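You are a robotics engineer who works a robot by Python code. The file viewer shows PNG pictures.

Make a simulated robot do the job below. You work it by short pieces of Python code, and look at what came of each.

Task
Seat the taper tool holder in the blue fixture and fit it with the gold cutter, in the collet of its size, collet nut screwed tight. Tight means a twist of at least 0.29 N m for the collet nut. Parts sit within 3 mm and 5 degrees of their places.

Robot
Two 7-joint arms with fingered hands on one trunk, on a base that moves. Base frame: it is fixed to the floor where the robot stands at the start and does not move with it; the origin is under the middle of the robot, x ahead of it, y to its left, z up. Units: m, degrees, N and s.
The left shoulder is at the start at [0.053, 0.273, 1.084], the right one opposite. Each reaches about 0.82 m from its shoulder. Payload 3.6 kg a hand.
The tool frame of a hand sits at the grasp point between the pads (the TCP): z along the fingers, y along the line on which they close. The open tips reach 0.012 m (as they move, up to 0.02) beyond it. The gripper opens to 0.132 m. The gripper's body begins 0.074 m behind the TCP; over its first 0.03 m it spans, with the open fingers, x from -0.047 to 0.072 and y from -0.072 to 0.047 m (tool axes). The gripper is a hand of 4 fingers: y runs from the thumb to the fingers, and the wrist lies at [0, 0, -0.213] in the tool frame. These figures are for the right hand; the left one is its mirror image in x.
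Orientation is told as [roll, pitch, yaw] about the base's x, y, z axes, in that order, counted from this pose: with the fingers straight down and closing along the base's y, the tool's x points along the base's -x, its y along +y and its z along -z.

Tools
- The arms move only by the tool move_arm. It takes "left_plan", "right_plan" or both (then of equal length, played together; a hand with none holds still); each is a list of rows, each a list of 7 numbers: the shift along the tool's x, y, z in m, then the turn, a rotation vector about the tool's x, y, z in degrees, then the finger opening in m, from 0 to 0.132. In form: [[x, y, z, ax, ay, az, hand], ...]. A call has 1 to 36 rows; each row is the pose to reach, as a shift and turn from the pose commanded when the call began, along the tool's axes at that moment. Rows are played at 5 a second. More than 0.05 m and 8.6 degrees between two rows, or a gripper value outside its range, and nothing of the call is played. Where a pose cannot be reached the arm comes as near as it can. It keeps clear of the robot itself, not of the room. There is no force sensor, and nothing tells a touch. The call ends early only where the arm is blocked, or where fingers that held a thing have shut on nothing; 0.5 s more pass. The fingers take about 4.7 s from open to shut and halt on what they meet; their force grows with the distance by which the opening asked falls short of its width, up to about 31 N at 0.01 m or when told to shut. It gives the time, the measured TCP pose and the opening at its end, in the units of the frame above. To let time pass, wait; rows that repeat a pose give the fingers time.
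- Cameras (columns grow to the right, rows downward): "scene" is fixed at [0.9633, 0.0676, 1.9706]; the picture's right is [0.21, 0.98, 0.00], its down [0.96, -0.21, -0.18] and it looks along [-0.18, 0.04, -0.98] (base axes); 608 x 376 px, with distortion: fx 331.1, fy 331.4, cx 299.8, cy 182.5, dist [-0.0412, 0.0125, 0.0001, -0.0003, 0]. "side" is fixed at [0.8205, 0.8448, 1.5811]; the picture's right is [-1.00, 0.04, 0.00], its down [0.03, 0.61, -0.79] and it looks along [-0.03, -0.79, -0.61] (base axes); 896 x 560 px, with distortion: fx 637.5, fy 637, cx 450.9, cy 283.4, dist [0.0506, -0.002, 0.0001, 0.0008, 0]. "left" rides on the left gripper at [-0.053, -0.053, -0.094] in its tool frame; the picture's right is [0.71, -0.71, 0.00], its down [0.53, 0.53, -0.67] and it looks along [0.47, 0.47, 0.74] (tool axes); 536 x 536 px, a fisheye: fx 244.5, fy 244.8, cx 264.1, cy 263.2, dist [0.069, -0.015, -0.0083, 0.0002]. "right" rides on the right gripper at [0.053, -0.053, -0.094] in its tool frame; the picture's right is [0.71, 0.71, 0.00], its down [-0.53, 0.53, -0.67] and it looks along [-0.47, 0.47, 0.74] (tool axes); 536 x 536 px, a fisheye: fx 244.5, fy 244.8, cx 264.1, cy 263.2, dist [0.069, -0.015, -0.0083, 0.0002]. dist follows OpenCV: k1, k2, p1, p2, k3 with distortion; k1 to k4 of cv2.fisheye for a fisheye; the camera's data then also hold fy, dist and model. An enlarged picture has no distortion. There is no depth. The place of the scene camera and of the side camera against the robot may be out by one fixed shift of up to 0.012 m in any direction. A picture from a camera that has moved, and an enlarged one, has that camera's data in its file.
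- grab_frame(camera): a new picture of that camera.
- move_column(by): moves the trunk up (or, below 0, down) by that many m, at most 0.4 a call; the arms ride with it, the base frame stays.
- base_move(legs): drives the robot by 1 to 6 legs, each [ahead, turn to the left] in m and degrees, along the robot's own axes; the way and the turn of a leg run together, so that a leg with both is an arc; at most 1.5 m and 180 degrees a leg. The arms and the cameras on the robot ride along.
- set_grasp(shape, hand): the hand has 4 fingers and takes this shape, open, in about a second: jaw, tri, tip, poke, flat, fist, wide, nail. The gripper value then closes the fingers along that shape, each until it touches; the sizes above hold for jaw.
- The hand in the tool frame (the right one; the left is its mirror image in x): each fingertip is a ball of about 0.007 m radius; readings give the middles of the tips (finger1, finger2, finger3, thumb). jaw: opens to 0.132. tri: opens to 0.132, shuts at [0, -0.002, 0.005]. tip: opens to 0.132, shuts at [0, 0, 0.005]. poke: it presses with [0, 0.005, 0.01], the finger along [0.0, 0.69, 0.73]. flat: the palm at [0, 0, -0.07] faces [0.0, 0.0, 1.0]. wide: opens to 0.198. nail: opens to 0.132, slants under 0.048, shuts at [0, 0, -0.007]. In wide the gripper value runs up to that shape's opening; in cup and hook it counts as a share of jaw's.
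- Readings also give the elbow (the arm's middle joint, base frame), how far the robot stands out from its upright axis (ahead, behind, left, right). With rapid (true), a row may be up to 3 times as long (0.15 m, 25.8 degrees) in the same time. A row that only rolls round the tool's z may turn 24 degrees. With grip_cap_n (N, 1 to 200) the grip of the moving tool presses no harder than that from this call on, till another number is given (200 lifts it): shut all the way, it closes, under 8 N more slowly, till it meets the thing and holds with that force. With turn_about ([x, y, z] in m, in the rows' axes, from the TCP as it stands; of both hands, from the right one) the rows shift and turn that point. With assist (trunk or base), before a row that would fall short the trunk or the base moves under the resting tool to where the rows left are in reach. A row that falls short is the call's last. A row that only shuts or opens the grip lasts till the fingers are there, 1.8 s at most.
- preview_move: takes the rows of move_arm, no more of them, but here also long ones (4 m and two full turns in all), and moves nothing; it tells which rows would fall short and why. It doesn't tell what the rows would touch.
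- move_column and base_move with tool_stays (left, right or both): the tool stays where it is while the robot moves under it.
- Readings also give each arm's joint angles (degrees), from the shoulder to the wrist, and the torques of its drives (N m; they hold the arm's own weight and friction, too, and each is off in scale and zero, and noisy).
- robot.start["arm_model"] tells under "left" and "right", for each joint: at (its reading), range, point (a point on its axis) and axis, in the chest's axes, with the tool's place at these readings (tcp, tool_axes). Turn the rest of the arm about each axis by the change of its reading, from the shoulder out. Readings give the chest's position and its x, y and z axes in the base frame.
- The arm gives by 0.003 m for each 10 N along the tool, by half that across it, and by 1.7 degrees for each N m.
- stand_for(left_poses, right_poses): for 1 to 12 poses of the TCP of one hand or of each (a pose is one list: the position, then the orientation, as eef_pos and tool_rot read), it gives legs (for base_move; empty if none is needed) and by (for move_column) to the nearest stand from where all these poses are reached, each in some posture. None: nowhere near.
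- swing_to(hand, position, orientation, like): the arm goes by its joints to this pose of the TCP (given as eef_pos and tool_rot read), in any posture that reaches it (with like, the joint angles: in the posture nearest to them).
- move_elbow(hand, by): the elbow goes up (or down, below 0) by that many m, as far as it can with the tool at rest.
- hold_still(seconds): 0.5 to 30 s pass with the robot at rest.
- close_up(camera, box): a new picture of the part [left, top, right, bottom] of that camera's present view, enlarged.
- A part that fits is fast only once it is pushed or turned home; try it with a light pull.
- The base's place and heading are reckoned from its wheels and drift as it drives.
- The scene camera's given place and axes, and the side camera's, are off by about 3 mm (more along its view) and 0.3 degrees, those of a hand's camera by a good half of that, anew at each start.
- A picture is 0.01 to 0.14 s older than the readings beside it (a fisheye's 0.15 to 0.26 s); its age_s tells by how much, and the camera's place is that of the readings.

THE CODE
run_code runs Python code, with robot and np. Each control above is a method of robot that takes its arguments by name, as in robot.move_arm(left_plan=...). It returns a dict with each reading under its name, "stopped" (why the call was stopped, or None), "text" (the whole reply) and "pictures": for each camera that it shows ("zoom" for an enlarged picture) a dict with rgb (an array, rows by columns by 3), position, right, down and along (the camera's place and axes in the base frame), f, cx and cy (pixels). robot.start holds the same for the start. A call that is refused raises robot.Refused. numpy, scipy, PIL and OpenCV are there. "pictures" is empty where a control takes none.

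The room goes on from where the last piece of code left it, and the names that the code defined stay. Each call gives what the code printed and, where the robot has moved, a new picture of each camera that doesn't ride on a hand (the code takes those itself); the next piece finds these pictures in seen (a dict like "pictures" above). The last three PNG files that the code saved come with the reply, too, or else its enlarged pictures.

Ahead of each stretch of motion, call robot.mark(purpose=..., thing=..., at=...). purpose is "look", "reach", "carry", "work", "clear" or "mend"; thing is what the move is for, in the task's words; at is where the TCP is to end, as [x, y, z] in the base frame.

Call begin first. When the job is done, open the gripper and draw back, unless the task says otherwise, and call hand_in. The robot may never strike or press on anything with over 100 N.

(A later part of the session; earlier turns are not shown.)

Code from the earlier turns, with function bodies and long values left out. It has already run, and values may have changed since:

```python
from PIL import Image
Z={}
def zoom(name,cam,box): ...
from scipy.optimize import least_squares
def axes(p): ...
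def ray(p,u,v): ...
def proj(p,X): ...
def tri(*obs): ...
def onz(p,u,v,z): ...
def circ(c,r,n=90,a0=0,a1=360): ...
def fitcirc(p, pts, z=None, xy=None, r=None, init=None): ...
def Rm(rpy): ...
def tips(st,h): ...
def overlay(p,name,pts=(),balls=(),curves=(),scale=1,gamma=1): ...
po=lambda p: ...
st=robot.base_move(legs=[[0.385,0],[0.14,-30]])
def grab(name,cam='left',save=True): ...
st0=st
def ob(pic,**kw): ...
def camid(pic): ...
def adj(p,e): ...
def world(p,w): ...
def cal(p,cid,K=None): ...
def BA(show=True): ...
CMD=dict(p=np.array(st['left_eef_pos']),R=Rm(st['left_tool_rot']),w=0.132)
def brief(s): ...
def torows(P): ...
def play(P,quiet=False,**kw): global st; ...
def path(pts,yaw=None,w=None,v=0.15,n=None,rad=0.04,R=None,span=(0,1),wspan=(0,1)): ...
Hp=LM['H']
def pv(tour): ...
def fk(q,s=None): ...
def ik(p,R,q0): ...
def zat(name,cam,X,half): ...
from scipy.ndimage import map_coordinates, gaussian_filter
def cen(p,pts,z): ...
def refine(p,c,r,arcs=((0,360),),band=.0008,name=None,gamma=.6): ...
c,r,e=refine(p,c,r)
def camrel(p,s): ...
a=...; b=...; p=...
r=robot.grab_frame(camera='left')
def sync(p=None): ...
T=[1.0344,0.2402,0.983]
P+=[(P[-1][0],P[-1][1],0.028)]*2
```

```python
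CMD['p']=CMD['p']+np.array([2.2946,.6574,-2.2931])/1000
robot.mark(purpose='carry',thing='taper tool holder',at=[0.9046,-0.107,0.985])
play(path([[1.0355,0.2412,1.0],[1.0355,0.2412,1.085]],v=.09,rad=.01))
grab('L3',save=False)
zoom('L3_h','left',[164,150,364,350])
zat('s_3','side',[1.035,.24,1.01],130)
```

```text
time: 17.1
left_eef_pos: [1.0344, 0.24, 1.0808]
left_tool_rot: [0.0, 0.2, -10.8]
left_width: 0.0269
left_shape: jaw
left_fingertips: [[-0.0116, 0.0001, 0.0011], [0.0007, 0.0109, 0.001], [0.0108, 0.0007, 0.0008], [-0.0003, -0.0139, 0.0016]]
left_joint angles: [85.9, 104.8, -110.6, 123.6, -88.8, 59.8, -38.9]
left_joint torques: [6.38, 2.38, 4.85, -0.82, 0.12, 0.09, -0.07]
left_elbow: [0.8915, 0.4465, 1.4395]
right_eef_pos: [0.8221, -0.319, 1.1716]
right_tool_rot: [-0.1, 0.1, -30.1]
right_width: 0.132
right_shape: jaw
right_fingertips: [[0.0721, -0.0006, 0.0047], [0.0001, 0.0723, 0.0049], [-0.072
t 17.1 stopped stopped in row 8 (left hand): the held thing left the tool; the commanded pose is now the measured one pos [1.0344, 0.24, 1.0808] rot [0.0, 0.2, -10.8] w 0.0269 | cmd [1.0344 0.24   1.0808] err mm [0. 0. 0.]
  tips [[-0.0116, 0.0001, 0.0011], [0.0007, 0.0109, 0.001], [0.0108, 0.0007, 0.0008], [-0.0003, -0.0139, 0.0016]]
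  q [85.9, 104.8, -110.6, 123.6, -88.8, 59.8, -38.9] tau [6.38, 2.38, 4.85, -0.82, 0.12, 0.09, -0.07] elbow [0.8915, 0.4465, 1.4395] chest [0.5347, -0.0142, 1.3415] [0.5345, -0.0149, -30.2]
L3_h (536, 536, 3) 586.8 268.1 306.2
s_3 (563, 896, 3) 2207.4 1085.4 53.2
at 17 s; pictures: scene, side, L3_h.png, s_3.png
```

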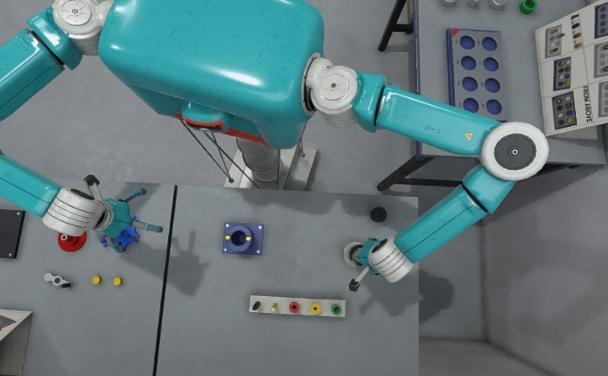

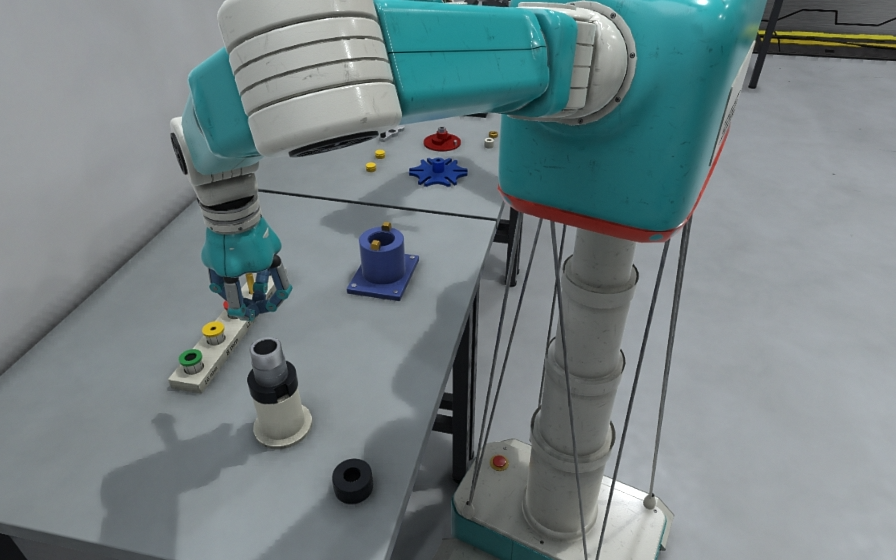

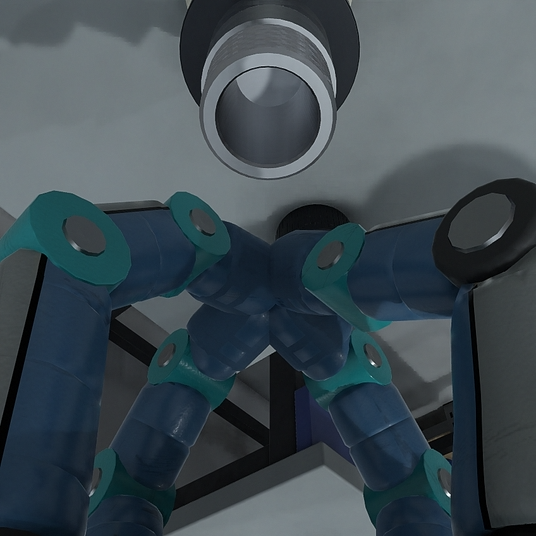

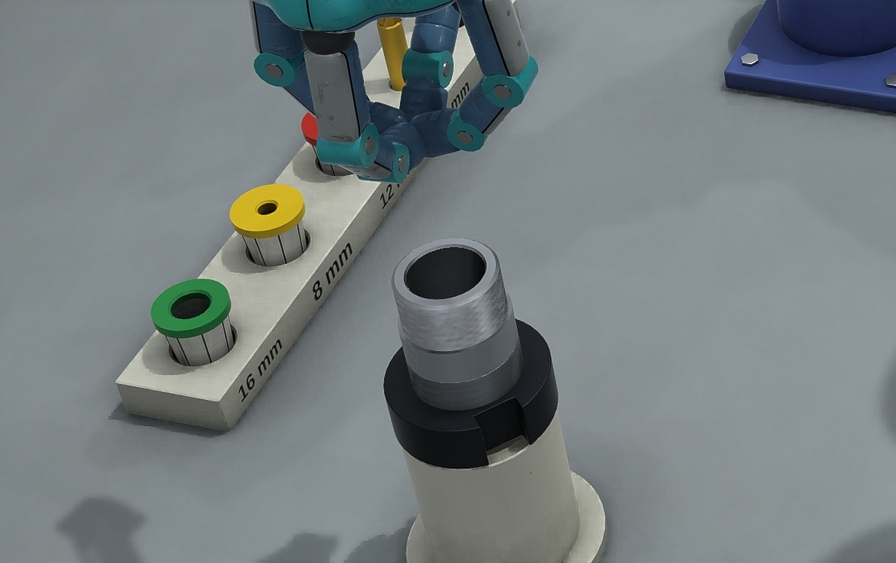

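```python
print(st['text'])
a=zoom('s_hold2','side',[235,330,325,450])
d=np.abs(a['rgb'].astype(int)-Z['s_hold']['rgb']).sum(2)
Image.fromarray(np.hstack([a['rgb'][:,250:650],Z['s_hold']['rgb'][:,250:650],np.repeat(np.clip(d*2,0,255).astype(np.uint8)[:,250:650,None],3,2)])).save('o3.png')
s2=dict(left_eef_pos=[1.0367, 0.2383, 0.9812],left_tool_rot=[-0.1, 0.2, -10.8],left_fingertips=[[-0.0241, 0.0004, 0.0042], [-0.0004, 0.0216, 0.0029], [0.0238, 0.0005, 0.0035], [0.0, -0.0248, 0.0037]])
print(camrel(Z['L2_h'],s2)[0],camrel(Z['L3_h'],st)[0])
overlay(cal(Z['L2_h'],'left'),'o1',balls=[(t,.007) for t in tips(s2,'left')],scale=1.8,gamma=.6)
overlay(cal(Z['L3_h'],'left'),'o2',balls=[(t,.007) for t in tips(st,'left')],scale=1.8,gamma=.6)
```

```text
time: 17.1
left_eef_pos: [1.0344, 0.24, 1.0808]
left_tool_rot: [0.0, 0.2, -10.8]
left_width: 0.0269
left_shape: jaw
left_fingertips: [[-0.0116, 0.0001, 0.0011], [0.0007, 0.0109, 0.001], [0.0108, 0.0007, 0.0008], [-0.0003, -0.0139, 0.0016]]
left_joint angles: [85.9, 104.8, -110.6, 123.6, -88.8, 59.8, -38.9]
left_joint torques: [6.38, 2.38, 4.85, -0.82, 0.12, 0.09, -0.07]
left_elbow: [0.8915, 0.4465, 1.4395]
right_eef_pos: [0.8221, -0.319, 1.1716]
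right_tool_rot: [-0.1, 0.1, -30.1]
right_width: 0.132
right_shape: jaw
right_fingertips: [[0.0721, -0.0006, 0.0047], [0.0001, 0.0723, 0.0049], [-0.0724, 0.0002, 0.005], [-0.0005, -0.0727, 0.0047]]
right_joint angles: [89.1, 46.4, -75.8, 109.4, 96.7, -86.2, -9.3]
right_joint torques: [14.99, 3.02, 4.61, -1.2, -0.01, -0.06, 0.02]
right_elbow: [0.6151, -0.5226, 1.4021]
left joints allow a turn about the tool's z of: [130.0, -210.0]
trunk travel left (down, up): [-0.619, 0.057]
robot x, y, heading: [0.5345, -0.0149, -30.2]
stands out: [0.482, 0.26, 0.651, 0.458]
chest position: [0.5347, -0.0142, 1.3415]
chest axes: [[0.8654, -0.5011, -0.0018], [0.5011, 0.8654, 0.0], [0.0016, -0.0009, 1.0]]
stopped in row 8 (left hand): the held thing left the tool; the commanded pose is now the measured one
s_hold2 (563, 896, 3) 3005.4 1249.7 -218.8
[-0.0529 -0.0515 -0.0957] [-0.053  -0.0533 -0.0941]
at 17 s; pictures: o3.png, o1.png, o2.png
```

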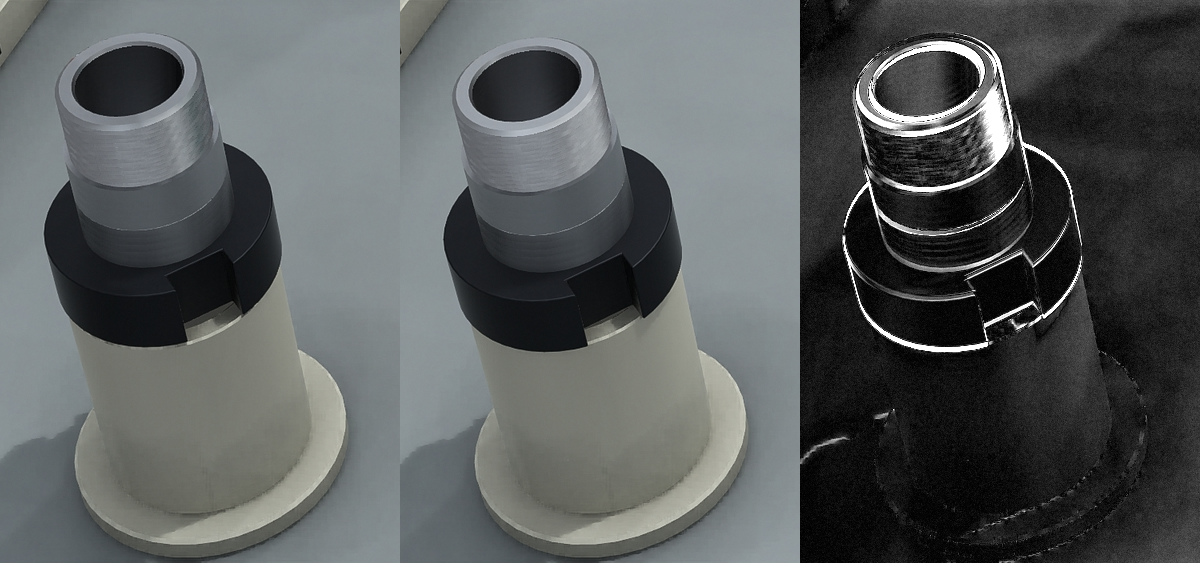

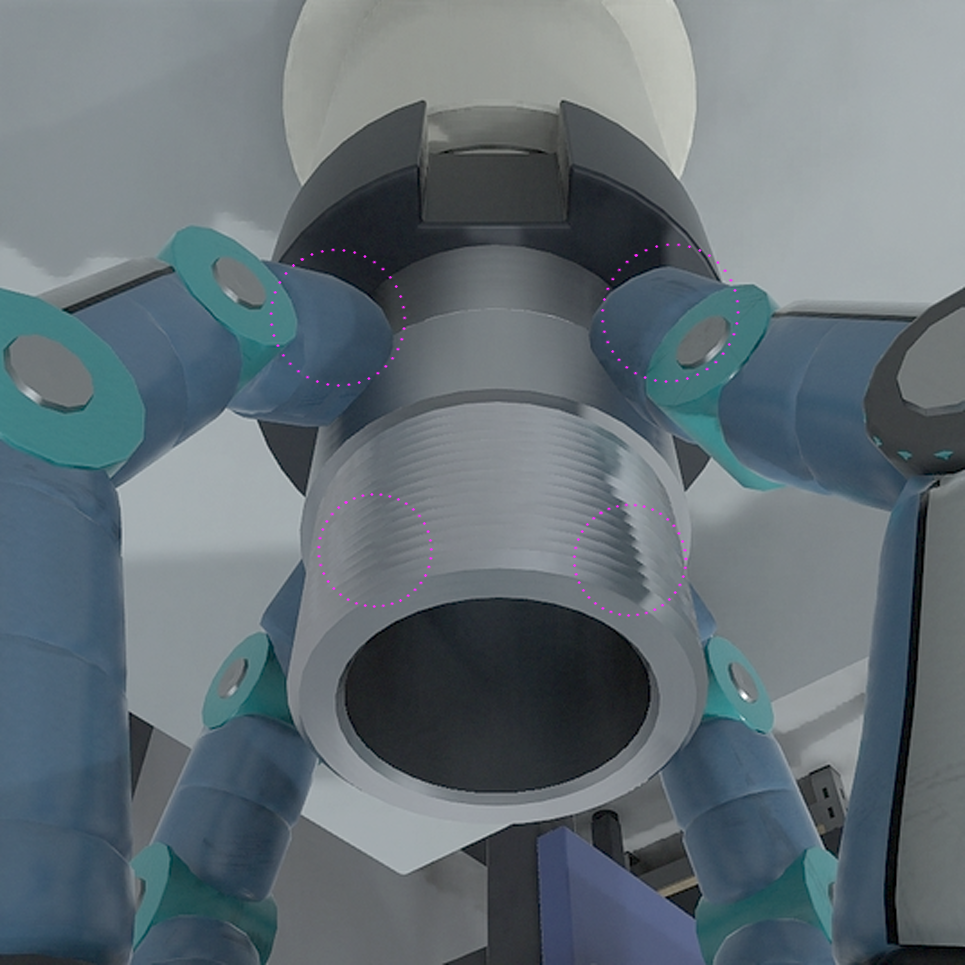

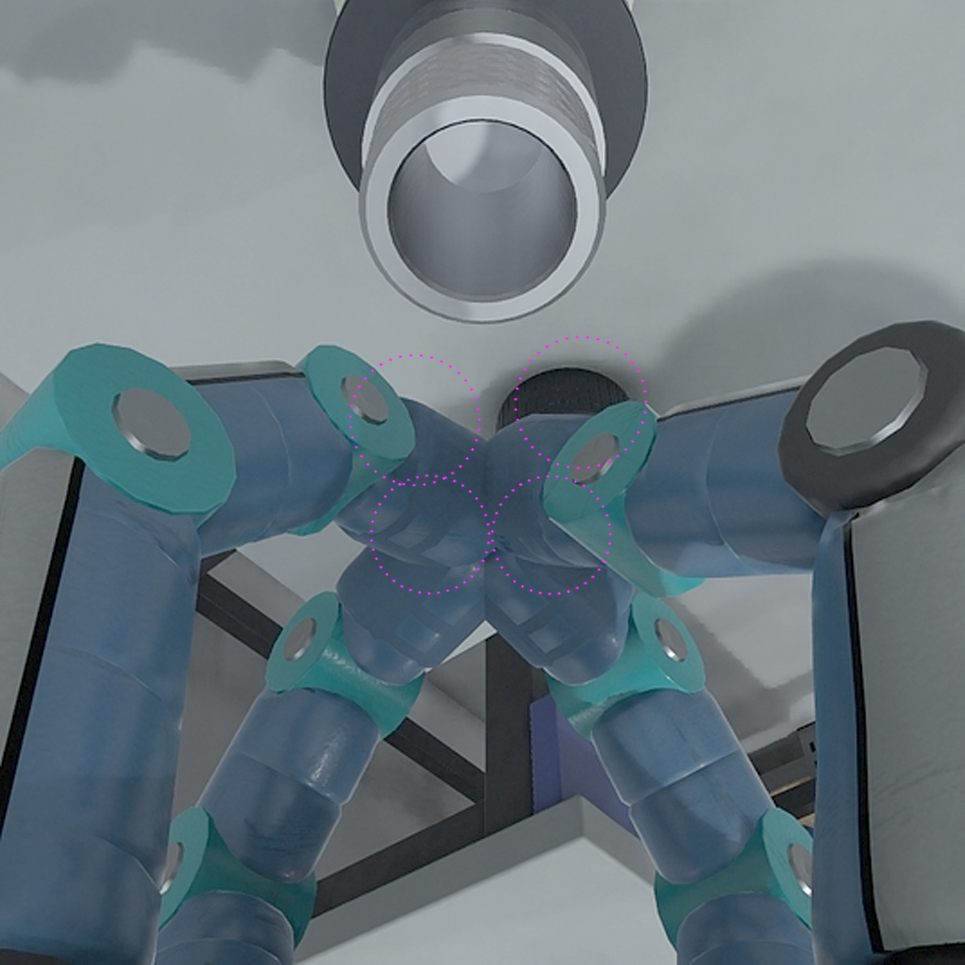

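```python
grab('L3',save=False)
p=cal(zat('L3_h2','left',[1.035,.24,.975],45),'left')
for z,r in((1.0141,.0145),(.9625,.0317),(.869,.04)):
    print(refine(p,[1.035,.239,z],r,band=.002))
for n in('s_hold','s_hold2'):
    q=cal(Z[n],'side')
    print(n,refine(q,[1.035,.240,1.0141],.0143,band=.001),refine(q,[1.035,.240,.9425],.0317,arcs=((30,100),),band=.002),refine(q,[1.035,.240,.9625],.0317,arcs=((-40,15),(200,240)),band=.002))
zoom('L3_h3','left',[164,150,364,350])
```

```text
L3_h2 (536, 536, 3) 1255.6 268.4 791.1
(array([1.0359, 0.2393, 1.0141]), np.float64(0.015189980555747697), 0.05494024073738127)
(array([1.0351, 0.2394, 0.9625]), np.float64(0.031623554631250286), 0.07328170160389447)
(array([1.0355, 0.2388, 0.869 ]), np.float64(0.03954429933852143), 0.5511964190715452)
s_hold (array([1.035 , 0.2408, 1.0141]), np.float64(0.01412020378359008), 0.11024172488410378) (array([1.0347, 0.2401, 0.9425]), np.float64(0.031887866199882535), 0.05508673369523931) (array([1.0351, 0.2404, 0.9625]), np.float64(0.03128080192195699), 0.04937742872298395)
s_hold2 (array([1.0347, 0.2389, 1.0141]), np.float64(0.014102531651950986), 0.12265126346374267) (array([1.035 , 0.2384, 0.9425]), np.float64(0.03187925764096885), 0.03714566934412758) (array([1.0354, 0.2388, 0.9625]), np.float64(0.03129617740312375), 0.04982754428534131)
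L3_h3 (536, 536, 3) 586.8 268.1 306.2
at 17 s; pictures: L3_h2.png, L3_h3.png
```

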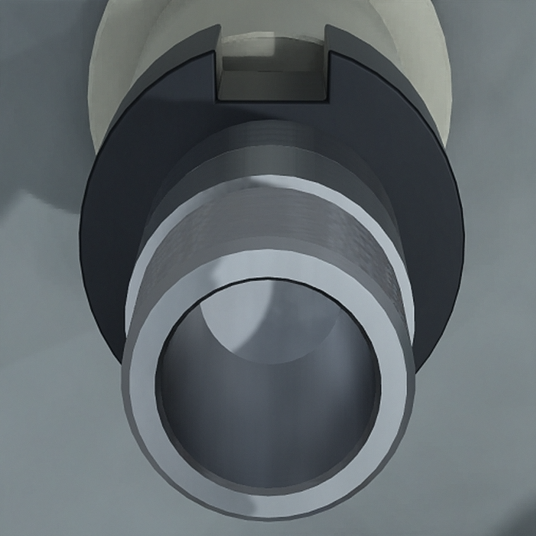

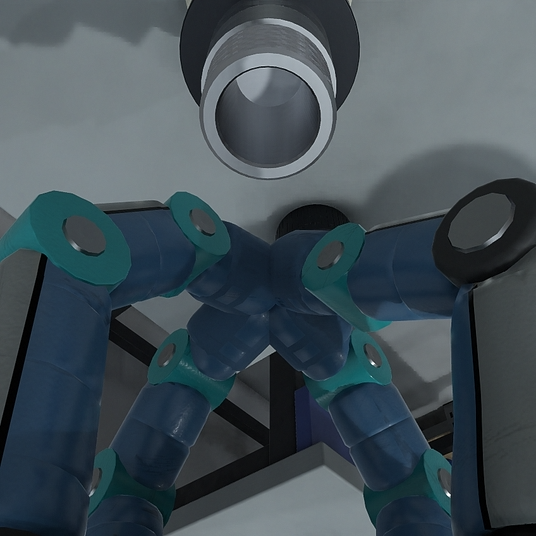

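```python
robot.mark(purpose='mend',thing='taper tool holder',at=[1.0351,0.239,0.979])
Rh=Rm([0,0,-10.7]);p0=CMD['p'].copy()
zs=[1.078,1.072,1.064,1.055,1.045,1.033,1.018,1.002,0.988,0.979]
P=[(np.array([*(p0[:2]+(np.array([1.0351,.239])-p0[:2])*min(1,(i+1)/4)),z]),Rh,0.056) for i,z in enumerate(zs)]
play(P)
play([(CMD['p'],Rh,0.0)]*4)
zoom('L4_h','left',[164,150,364,350])
zat('s_4','side',Hp-[0,0,.03],100)
```

```text
t 19.5 stopped None pos [1.0376, 0.239, 0.978] rot [0.1, 0.2, -10.7] w 0.0555 | cmd [1.0351 0.239  0.979 ] err mm [ 2.5  0.  -1. ]
  tips [[-0.0349, -0.0002, 0.0042], [0.0008, 0.0355, 0.0061], [0.0344, 0.0, 0.0047], [-0.0001, -0.0359, 0.0053]]
  q [72.7, 92.3, -114.1, 115.6, -98.8, 44.4, -32.0] tau [7.25, 4.79, 4.42, 0.28, 0.0, -0.06, 0.02] elbow [0.9396, 0.413, 1.3996] chest [0.5347, -0.0141, 1.3415] [0.5345, -0.0149, -30.2]
t 21.4 stopped None pos [1.036, 0.2385, 0.9781] rot [-0.1, 0.2, -10.8] w 0.039 | cmd [1.0351 0.239  0.979 ] err mm [ 0.9 -0.5 -0.9]
  tips [[-0.0249, -0.0001, 0.004], [0.0004, 0.0222, 0.0047], [0.0238, -0.0006, 0.0033], [-0.0001, -0.0271, 0.005]]
  q [72.6, 92.3, -114.1, 115.7, -98.8, 44.2, -32.0] tau [8.96, 4.84, 5.33, -0.52, -0.21, -0.21, -0.04] elbow [0.9396, 0.413, 1.3996] chest [0.5345, -0.0139, 1.3415] [0.5345, -0.0149, -30.2]
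L4_h (536, 536, 3) 586.8 268.1 306.2
s_4 (563, 896, 3) 2876.1 1258.1 -87.6
at 21 s; pictures: scene, side, L4_h.png, s_4.png
```

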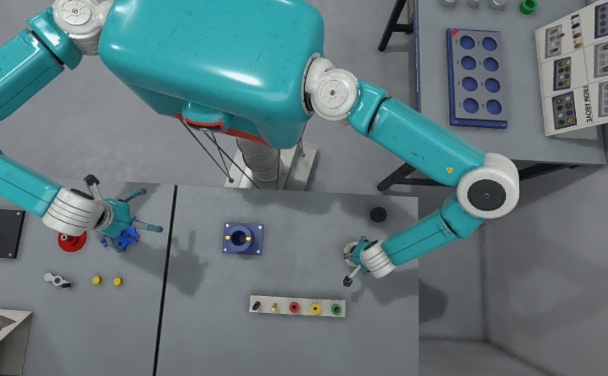

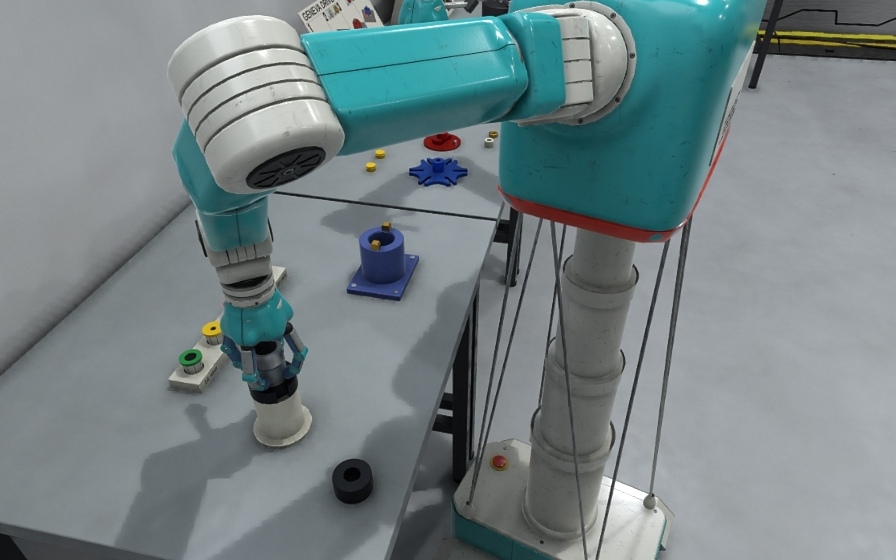

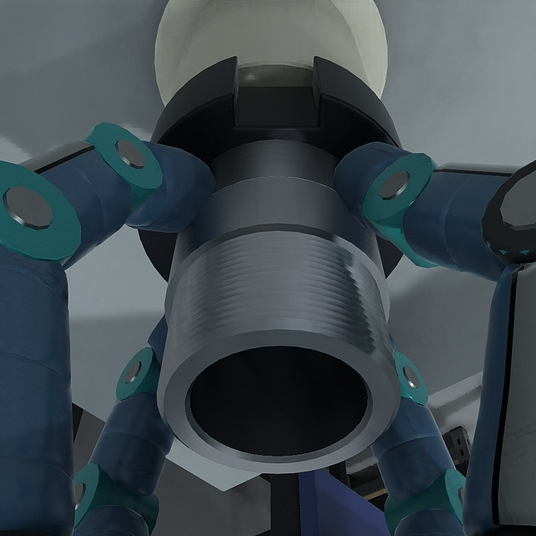

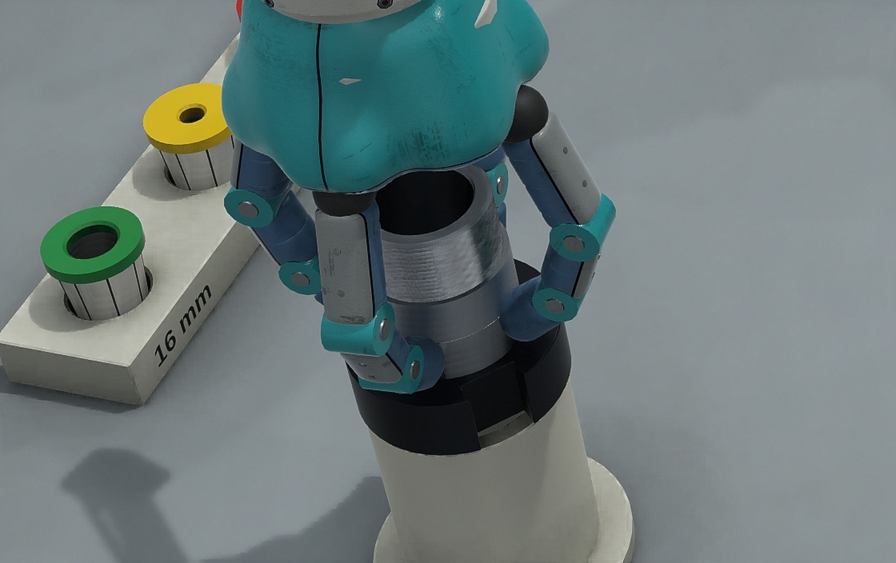

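```python
robot.mark(purpose='carry',thing='taper tool holder',at=[0.9046,-0.107,0.985])
play(path([[1.0345,0.2402,0.994]],n=5))
zoom('L5_h','left',[164,150,364,350])
zat('s_5','side',Hp-[0,0,.03],100)
```

```text
t 22.9 stopped None pos [1.0343, 0.2406, 0.9935] rot [0.1, 0.3, -10.8] w 0.039 | cmd [1.0345 0.2402 0.994 ] err mm [-0.2  0.4 -0.5]
  tips [[-0.0249, -0.0001, 0.004], [0.0004, 0.0222, 0.0047], [0.0238, -0.0006, 0.0033], [-0.0001, -0.0271, 0.005]]
  q [74.1, 94.7, -113.2, 117.6, -97.7, 46.6, -33.1] tau [11.05, 6.46, 6.81, 0.08, 0.16, 0.11, -0.07] elbow [0.9309, 0.4175, 1.4106] chest [0.535, -0.0138, 1.3413] [0.5345, -0.0149, -30.2]
L5_h (536, 536, 3) 586.8 268.1 306.2
s_5 (563, 896, 3) 2876.1 1258.1 -87.6
at 23 s; pictures: scene, side, L5_h.png, s_5.png
```

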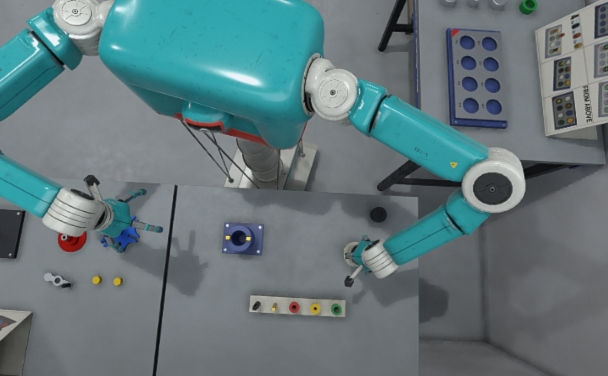

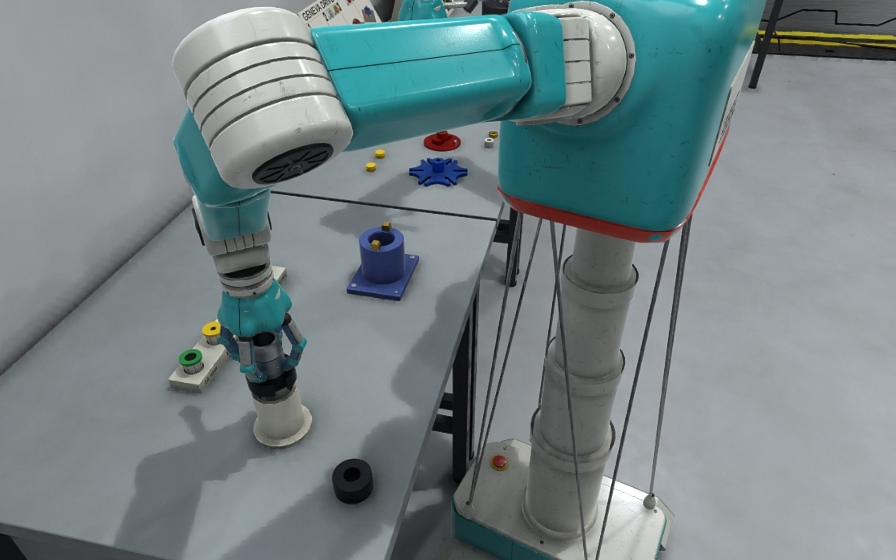

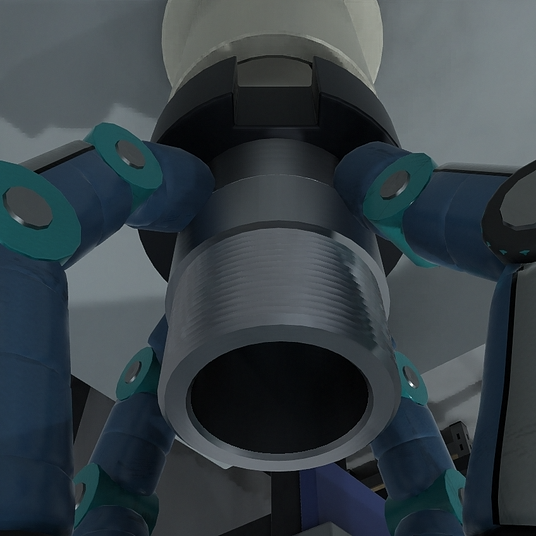

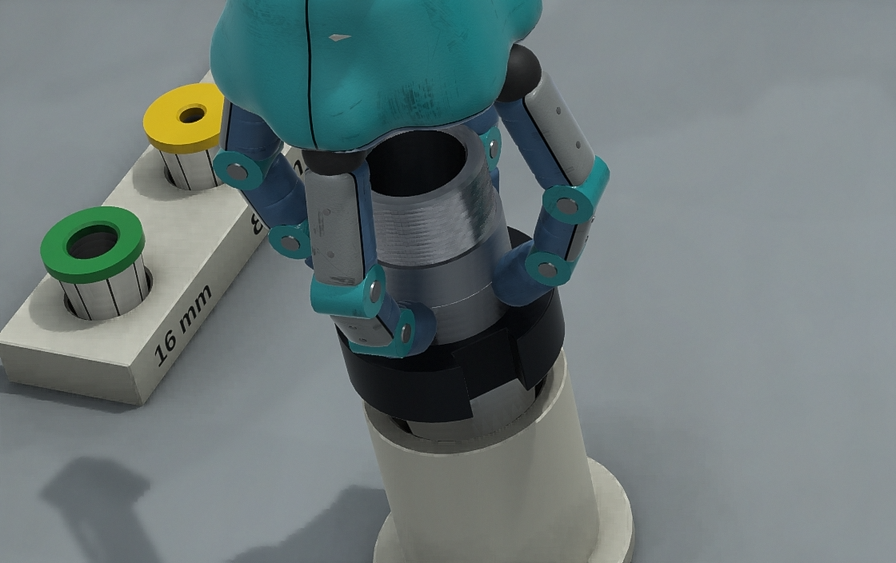

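```python
play(path([[1.0345,0.2402,1.078]],v=.07))
zoom('L6_h','left',[164,150,364,350])
zat('s_6','side',[1.035,.24,1.02],120)
```

```text
t 25.7 stopped None pos [1.0351, 0.2401, 1.0772] rot [0.1, 0.3, -10.8] w 0.0389 | cmd [1.0345 0.2402 1.078 ] err mm [ 0.6 -0.1 -0.8]
  tips [[-0.0249, -0.0001, 0.004], [0.0004, 0.0222, 0.0047], [0.0238, -0.0006, 0.0033], [-0.0001, -0.0271, 0.005]]
  q [81.6, 104.7, -106.5, 123.5, -89.1, 59.8, -38.8] tau [9.14, 4.67, 7.57, -0.67, 0.05, -0.05, -0.01] elbow [0.8945, 0.4478, 1.437] chest [0.5349, -0.0138, 1.3413] [0.5345, -0.0149, -30.2]
L6_h (536, 536, 3) 586.8 268.1 306.2
s_6 (563, 896, 3) 2397.5 1144.6 54.1
at 26 s; pictures: scene, side, L6_h.png, s_6.png
```

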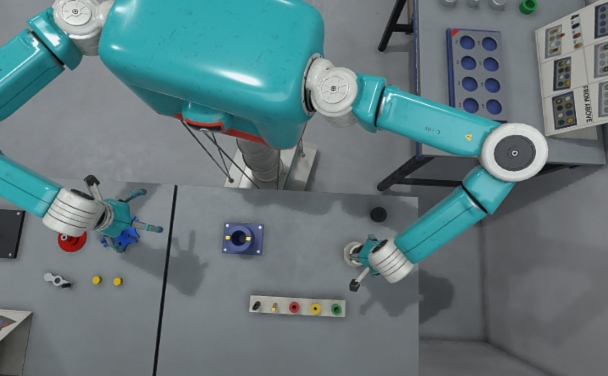

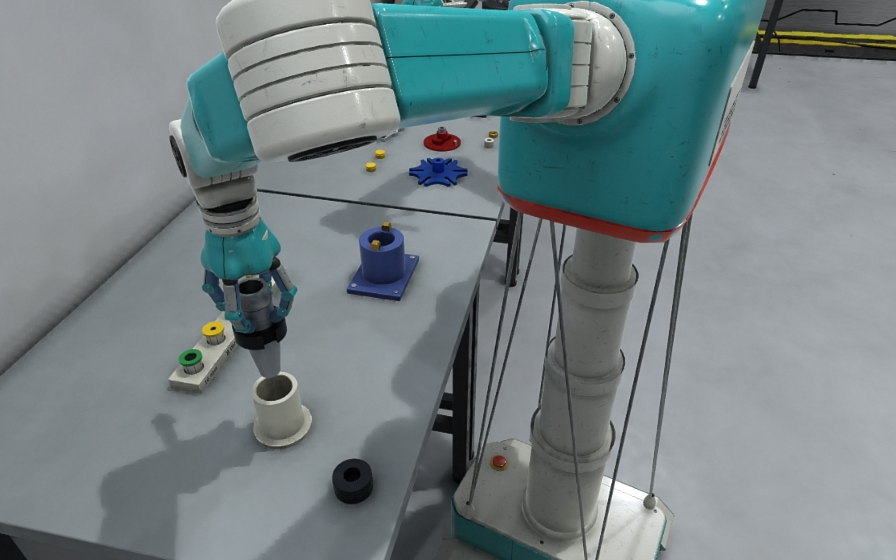

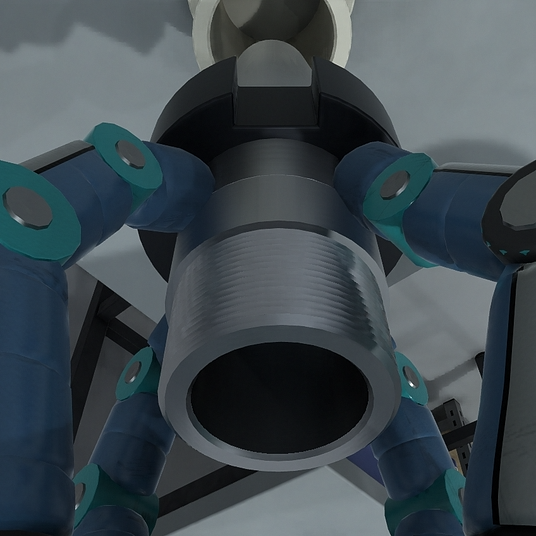

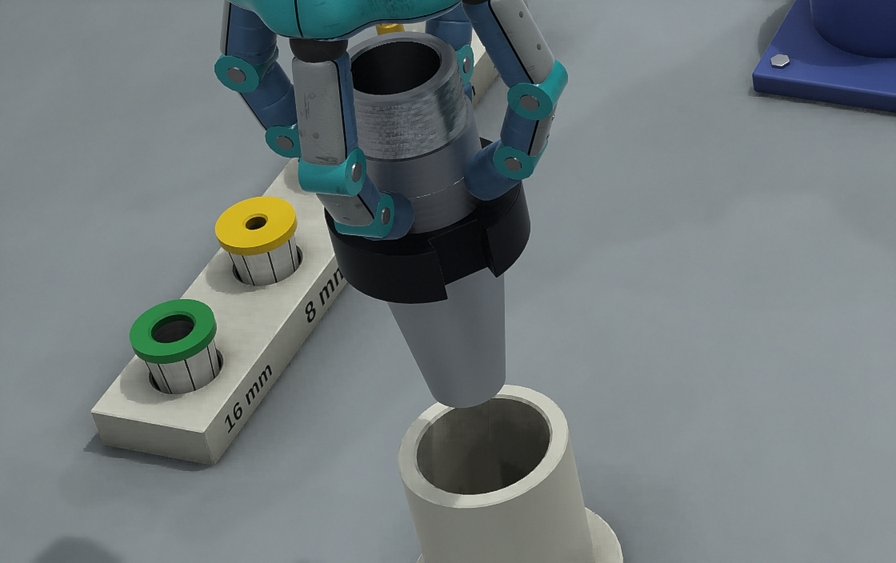

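```python
P=path([[1.0,0.06,1.082],[0.9065,-0.1055,1.08],[0.9065,-0.1055,1.055]],yaw=-60.8,v=.13,rad=.1,span=(0,.9))
print(len(P),robot.preview_move(left_plan=torows(P))['text'].split('\n')[0])
play(P)
zoom('L7_h','left',[174,90,354,270])
zat('s_7','side',[.905,-.107,.99],90)
zat('R7_h','right',[.905,-.107,.99],50)
```

```text
19 every row is in reach
t 30.8 stopped None pos [0.9061, -0.1061, 1.0553] rot [0.1, -0.2, -61.1] w 0.0389 | cmd [ 0.9065 -0.1055  1.055 ] err mm [-0.4 -0.6  0.3]
  tips [[-0.0249, -0.0001, 0.004], [0.0004, 0.0222, 0.0047], [0.0238, -0.0006, 0.0033], [-0.0001, -0.0271, 0.005]]
  q [92.0, 40.3, -99.2, 113.3, -92.2, 64.3, -30.5] tau [17.0, 4.84, 8.49, -0.08, 0.03, -0.02, -0.07] elbow [1.0103, 0.1317, 1.3959] chest [0.5348, -0.0141, 1.3409] [0.5345, -0.0149, -30.2]
L7_h (536, 536, 3) 597.4 268.1 516.8
s_7 (563, 896, 3) 3181.0 805.6 612.5
R7_h (536, 536, 3) 1004.5 -298.4 358.3
at 31 s; pictures: scene, side, L7_h.png, s_7.png, R7_h.png
```

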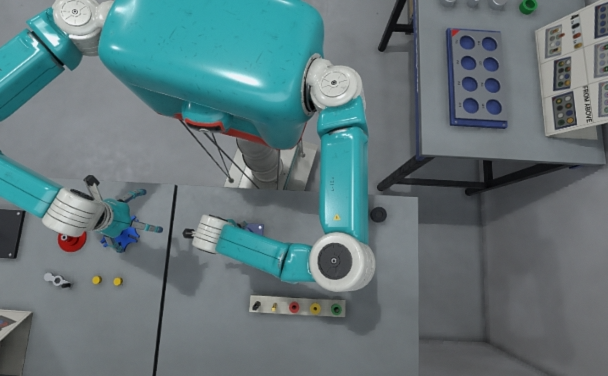

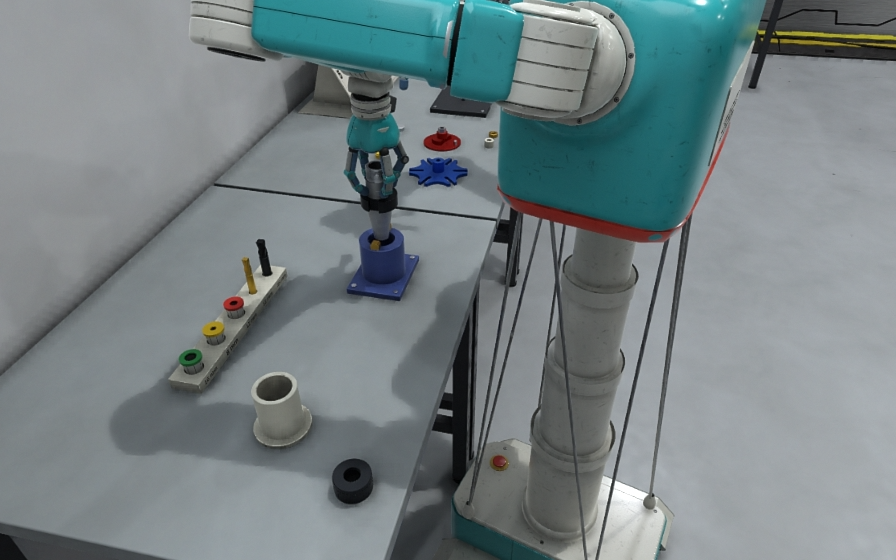

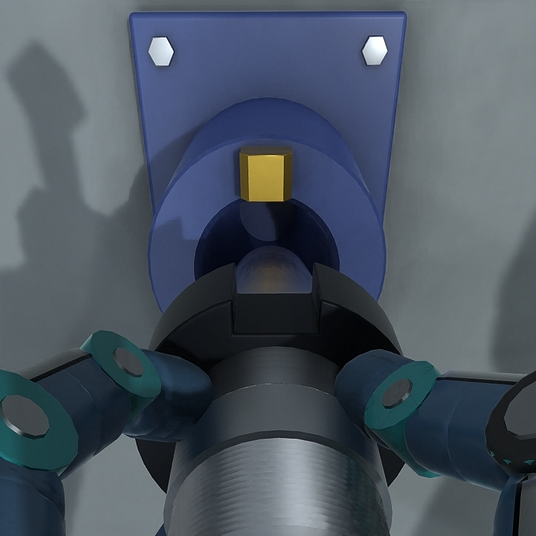

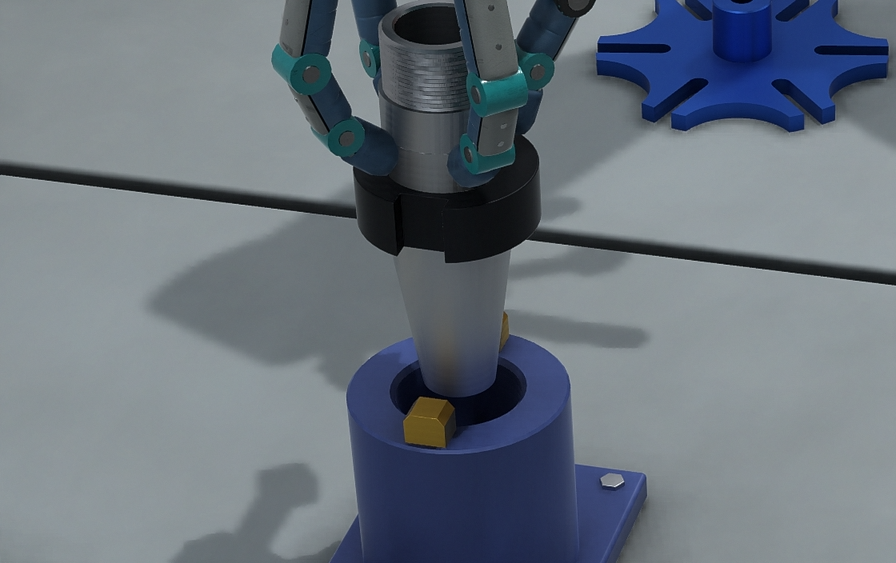

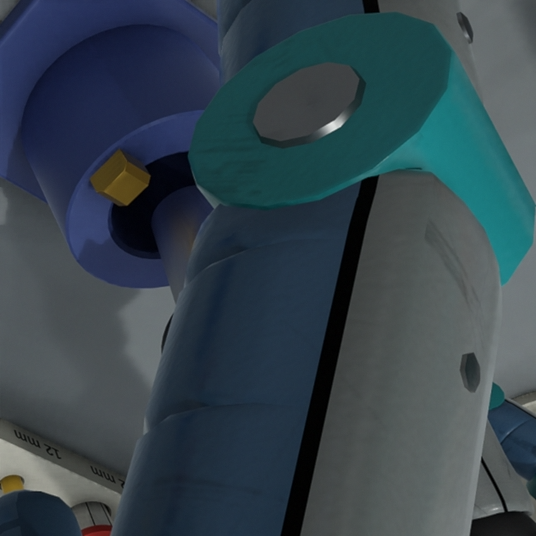

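```python
ob('L7_h',B4=(161,50.5),B3=(374,49.5),K2=(265.5,178))
p=cal(Z['L7_h'],'left')
c,r=cen(p,[(150,255),(384,255),(200,161),(335,163),(157,305),(380,295)],.9458);c,r,e=refine(p,c,r,arcs=((140,245),(268,370)),band=.001);print('fix',c,r,e)
ob('L7_h',F=proj(p,c)[0])
LM=BA()
p=cal(Z['L7_h'],'left');q=cal(Z['s_7'],'side')
print('fix L',refine(p,LM['F'],.041,arcs=((140,245),(268,370)),band=.001),'fix side',refine(q,LM['F'],.041,band=.001))
# flange top circle in both views
for z in (1.038,1.039,1.040):
    c,r=cen(p,[(170,325),(233,294),(318,293),(385,332),(165,492),(400,478)],z)
    print(z,refine(p,c,r,arcs=((90,120),(200,235),(275,310),(30,55)),band=.0006),cen(q,[(357,225),(395,255),(445,262),(500,253),(539,222)],z-.02))
a,b=onz(p,233,294,1.039),onz(p,318,293,1.039);print(a,b,np.degrees(np.arctan2(*(a-b)[1::-1])))
a,b=onz(p,232,335,1.039),onz(p,321,333.5,1.039);print(a,b,np.degrees(np.arctan2(*(a-b)[1::-1])))
a,b=onz(p,161,50.5,.876),onz(p,374,49.5,.876);print(a,b,np.degrees(np.arctan2(*(a-b)[1::-1])))
print('key width',np.linalg.norm(onz(p,241,198,.955)-onz(p,291,198,.955)))
print('tip',cen(q,[(424,381),(460,397),(496,379)],.953),'top',cen(q,[(379,25),(420,52),(400,46),(430,1),(455,47)],1.09))
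overlay(q,'o1',curves=[circ([LM['F'][0],LM['F'][1],z],r,60) for z,r in((.9458,.041),(.953,.0127),(1.019,.0317),(1.039,.0317),(1.090,.0198))])
```

```text
fix [ 0.9074 -0.1061  0.9458] 0.039498786381722745 0.13513951438313965
scene [ 1.9862 -1.5532  2.7952 -0.5116 -0.7467  1.1369]
side [-1.3595 -1.5486  4.6074  1.7514 -1.0909 -2.7332]
left [ 0.5122 -0.1929 -0.963  -0.474  -2.8717  0.8124]
right [ 0.  0. -0.  0.  0.  0.]
w [ 0.6573 -0.4382 -2.7034 -8.818 ]
B1 [ 0.8829 -0.0464  0.8782]
B2 [ 0.9574 -0.0675  0.8783]
B3 [ 0.8535 -0.1495  0.8783]
B4 [ 0.9276 -0.1707  0.878 ]
C [1.1458 0.0092 0.9073]
F [ 0.9054 -0.1081  0.9487]
G [ 1.1295 -0.0481  0.9548]
G0 [ 1.1295 -0.0485  0.8838]
Gr [1.1814 0.1336 0.9068]
H [1.0351 0.2378 1.0161]
K1 [ 0.9139 -0.0787  0.9613]
K2 [ 0.8969 -0.1382  0.9604]
N [0.9294 0.3419 0.8907]
Y [1.1634 0.0715 0.9073]
fix L (array([ 0.9055, -0.109 ,  0.9487]), np.float64(0.0392691498429769), 0.0826255733290121) fix side (array([ 0.9057, -0.1076,  0.9487]), np.float64(0.039678656555105954), 0.13380386031092498)
1.038 (array([ 0.9042, -0.1046,  1.038 ]), np.float64(0.03193100260832751), 0.0787151299471052) (array([ 0.9042, -0.1123,  1.018 ]), np.float64(0.03169560829839467))
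1.039 (array([ 0.9041, -0.1053,  1.039 ]), np.float64(0.031699344274683544), 0.08847236066286679) (array([ 0.9041, -0.1105,  1.019 ]), np.float64(0.03163888762169238))
1.04 (array([ 0.9039, -0.1059,  1.04  ]), np.float64(0.031434225195437), 0.0951589090929135) (array([ 0.904 , -0.1088,  1.02  ]), np.float64(0.03158216694498506))
[ 0.9031 -0.1377  1.039 ] [ 0.8877 -0.1334  1.039 ] -15.400614418019927
[ 0.9058 -0.13    1.039 ] [ 0.8889 -0.1255  1.039 ] -15.043107949239504
[ 0.9278 -0.1708  0.876 ] [ 0.8535 -0.1496  0.876 ] -15.944300174112714
key width 0.014866124769122814
tip (array([ 0.9047, -0.1095,  0.953 ]), np.float64(0.012887656784086432)) top (array([ 0.905 , -0.1113,  1.09  ]), np.float64(0.017723204802497606))
at 31 s; pictures: o1.png
```

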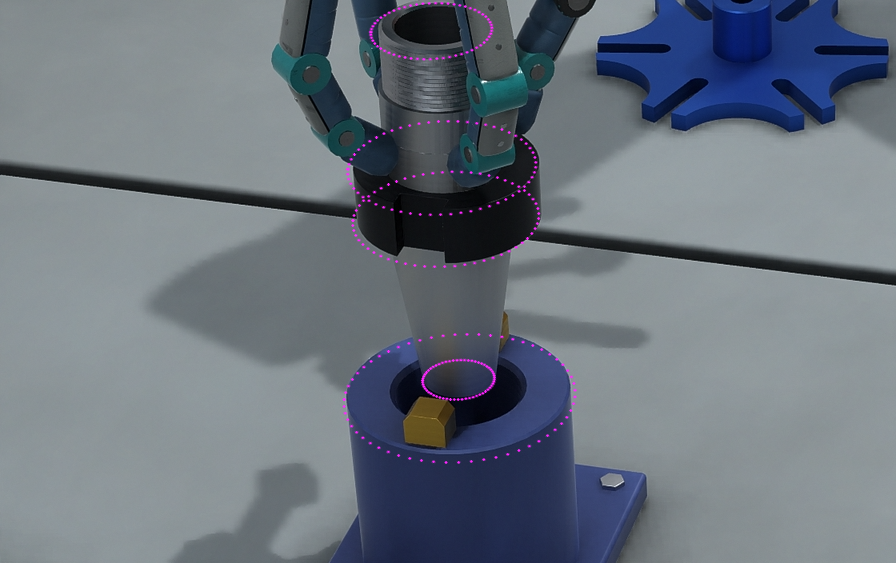

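```python
play(path([[0.9078,-0.1066,1.04],[0.9078,-0.1066,0.998]],yaw=-61.3,v=.05,rad=.01))
zoom('L8_h','left',[194,120,334,260])
zat('s_8','side',[.905,-.107,.97],75)
```

```text
t 32.9 stopped None pos [0.9082, -0.1064, 0.9967] rot [0.0, 0.1, -61.4] w 0.0389 | cmd [ 0.9078 -0.1066  0.998 ] err mm [ 0.4  0.2 -1.3]
  tips [[-0.023, 0.0, 0.0037], [0.0004, 0.0222, 0.0047], [0.0238, -0.0006, 0.0033], [-0.0001, -0.0271, 0.005]]
  q [86.8, 36.2, -103.6, 108.4, -98.1, 60.0, -30.5] tau [17.19, 4.21, 8.72, 0.71, -0.09, -0.01, -0.03] elbow [1.0087, 0.1224, 1.3619] chest [0.5348, -0.0142, 1.3413] [0.5345, -0.0149, -30.2]
L8_h (536, 536, 3) 825.4 268.3 546.7
s_8 (563, 896, 3) 3816.2 871.4 612.9
at 33 s; pictures: scene, side, L8_h.png, s_8.png
```

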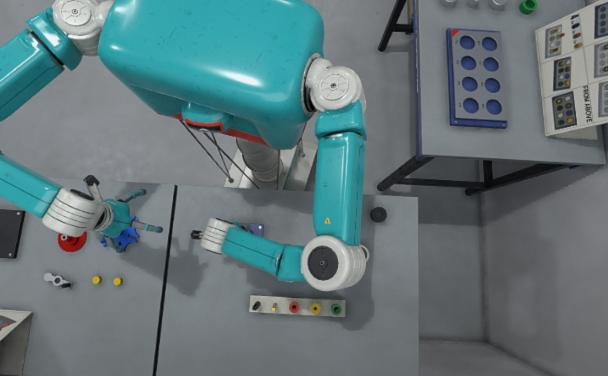

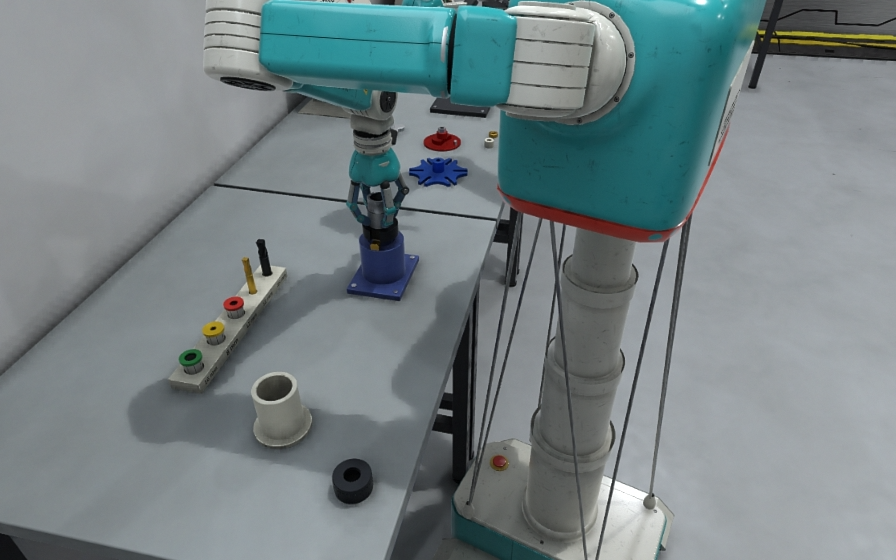

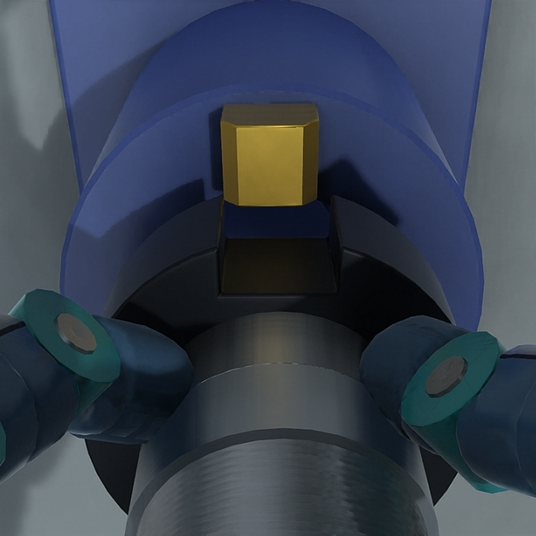

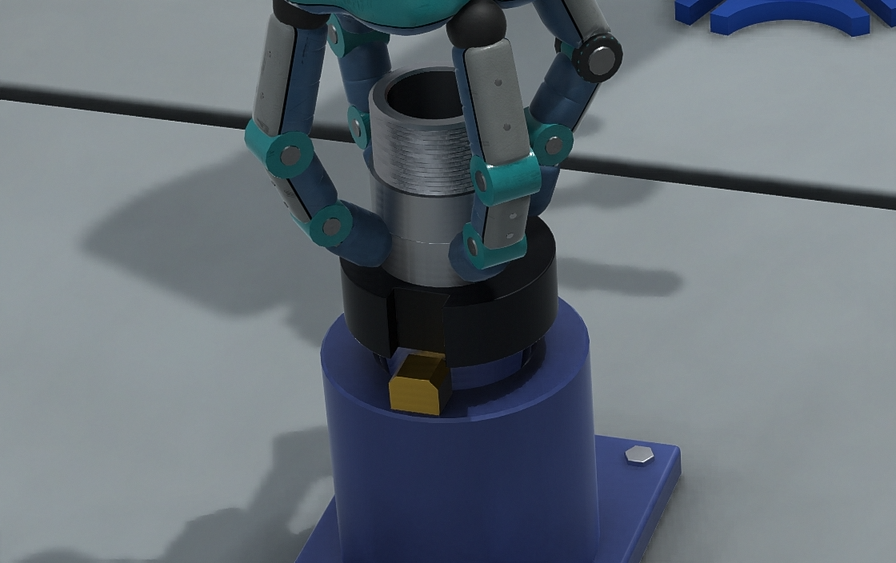

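```python
robot.mark(purpose='work',thing='taper tool holder',at=[0.908,-0.107,0.983])
play(path([[0.9081,-0.1070,0.994],[0.9081,-0.1070,0.9785]],n=6,rad=.003))
zoom('L9_h','left',[194,120,334,260])
zat('s_9','side',[.905,-.107,.97],75)
```

```text
t 34.6 stopped None pos [0.9089, -0.109, 0.9817] rot [-0.2, -0.1, -61.3] w 0.0389 | cmd [ 0.9081 -0.107   0.9785] err mm [ 0.8 -2.   3.2]
  tips [[-0.0252, 0.0006, 0.0044], [0.0004, 0.0222, 0.0047], [0.0238, -0.0006, 0.0033], [0.0007, -0.0261, 0.0048]]
  q [85.1, 35.1, -104.2, 106.8, -99.6, 59.0, -30.6] tau [12.07, 3.66, 4.16, 1.08, 0.57, 0.24, -0.13] elbow [1.0084, 0.1178, 1.3499] chest [0.5343, -0.0143, 1.3414] [0.5345, -0.0149, -30.2]
L9_h (536, 536, 3) 825.4 268.3 546.7
s_9 (563, 896, 3) 3816.2 871.4 612.9
at 35 s; pictures: scene, side, L9_h.png, s_9.png
```

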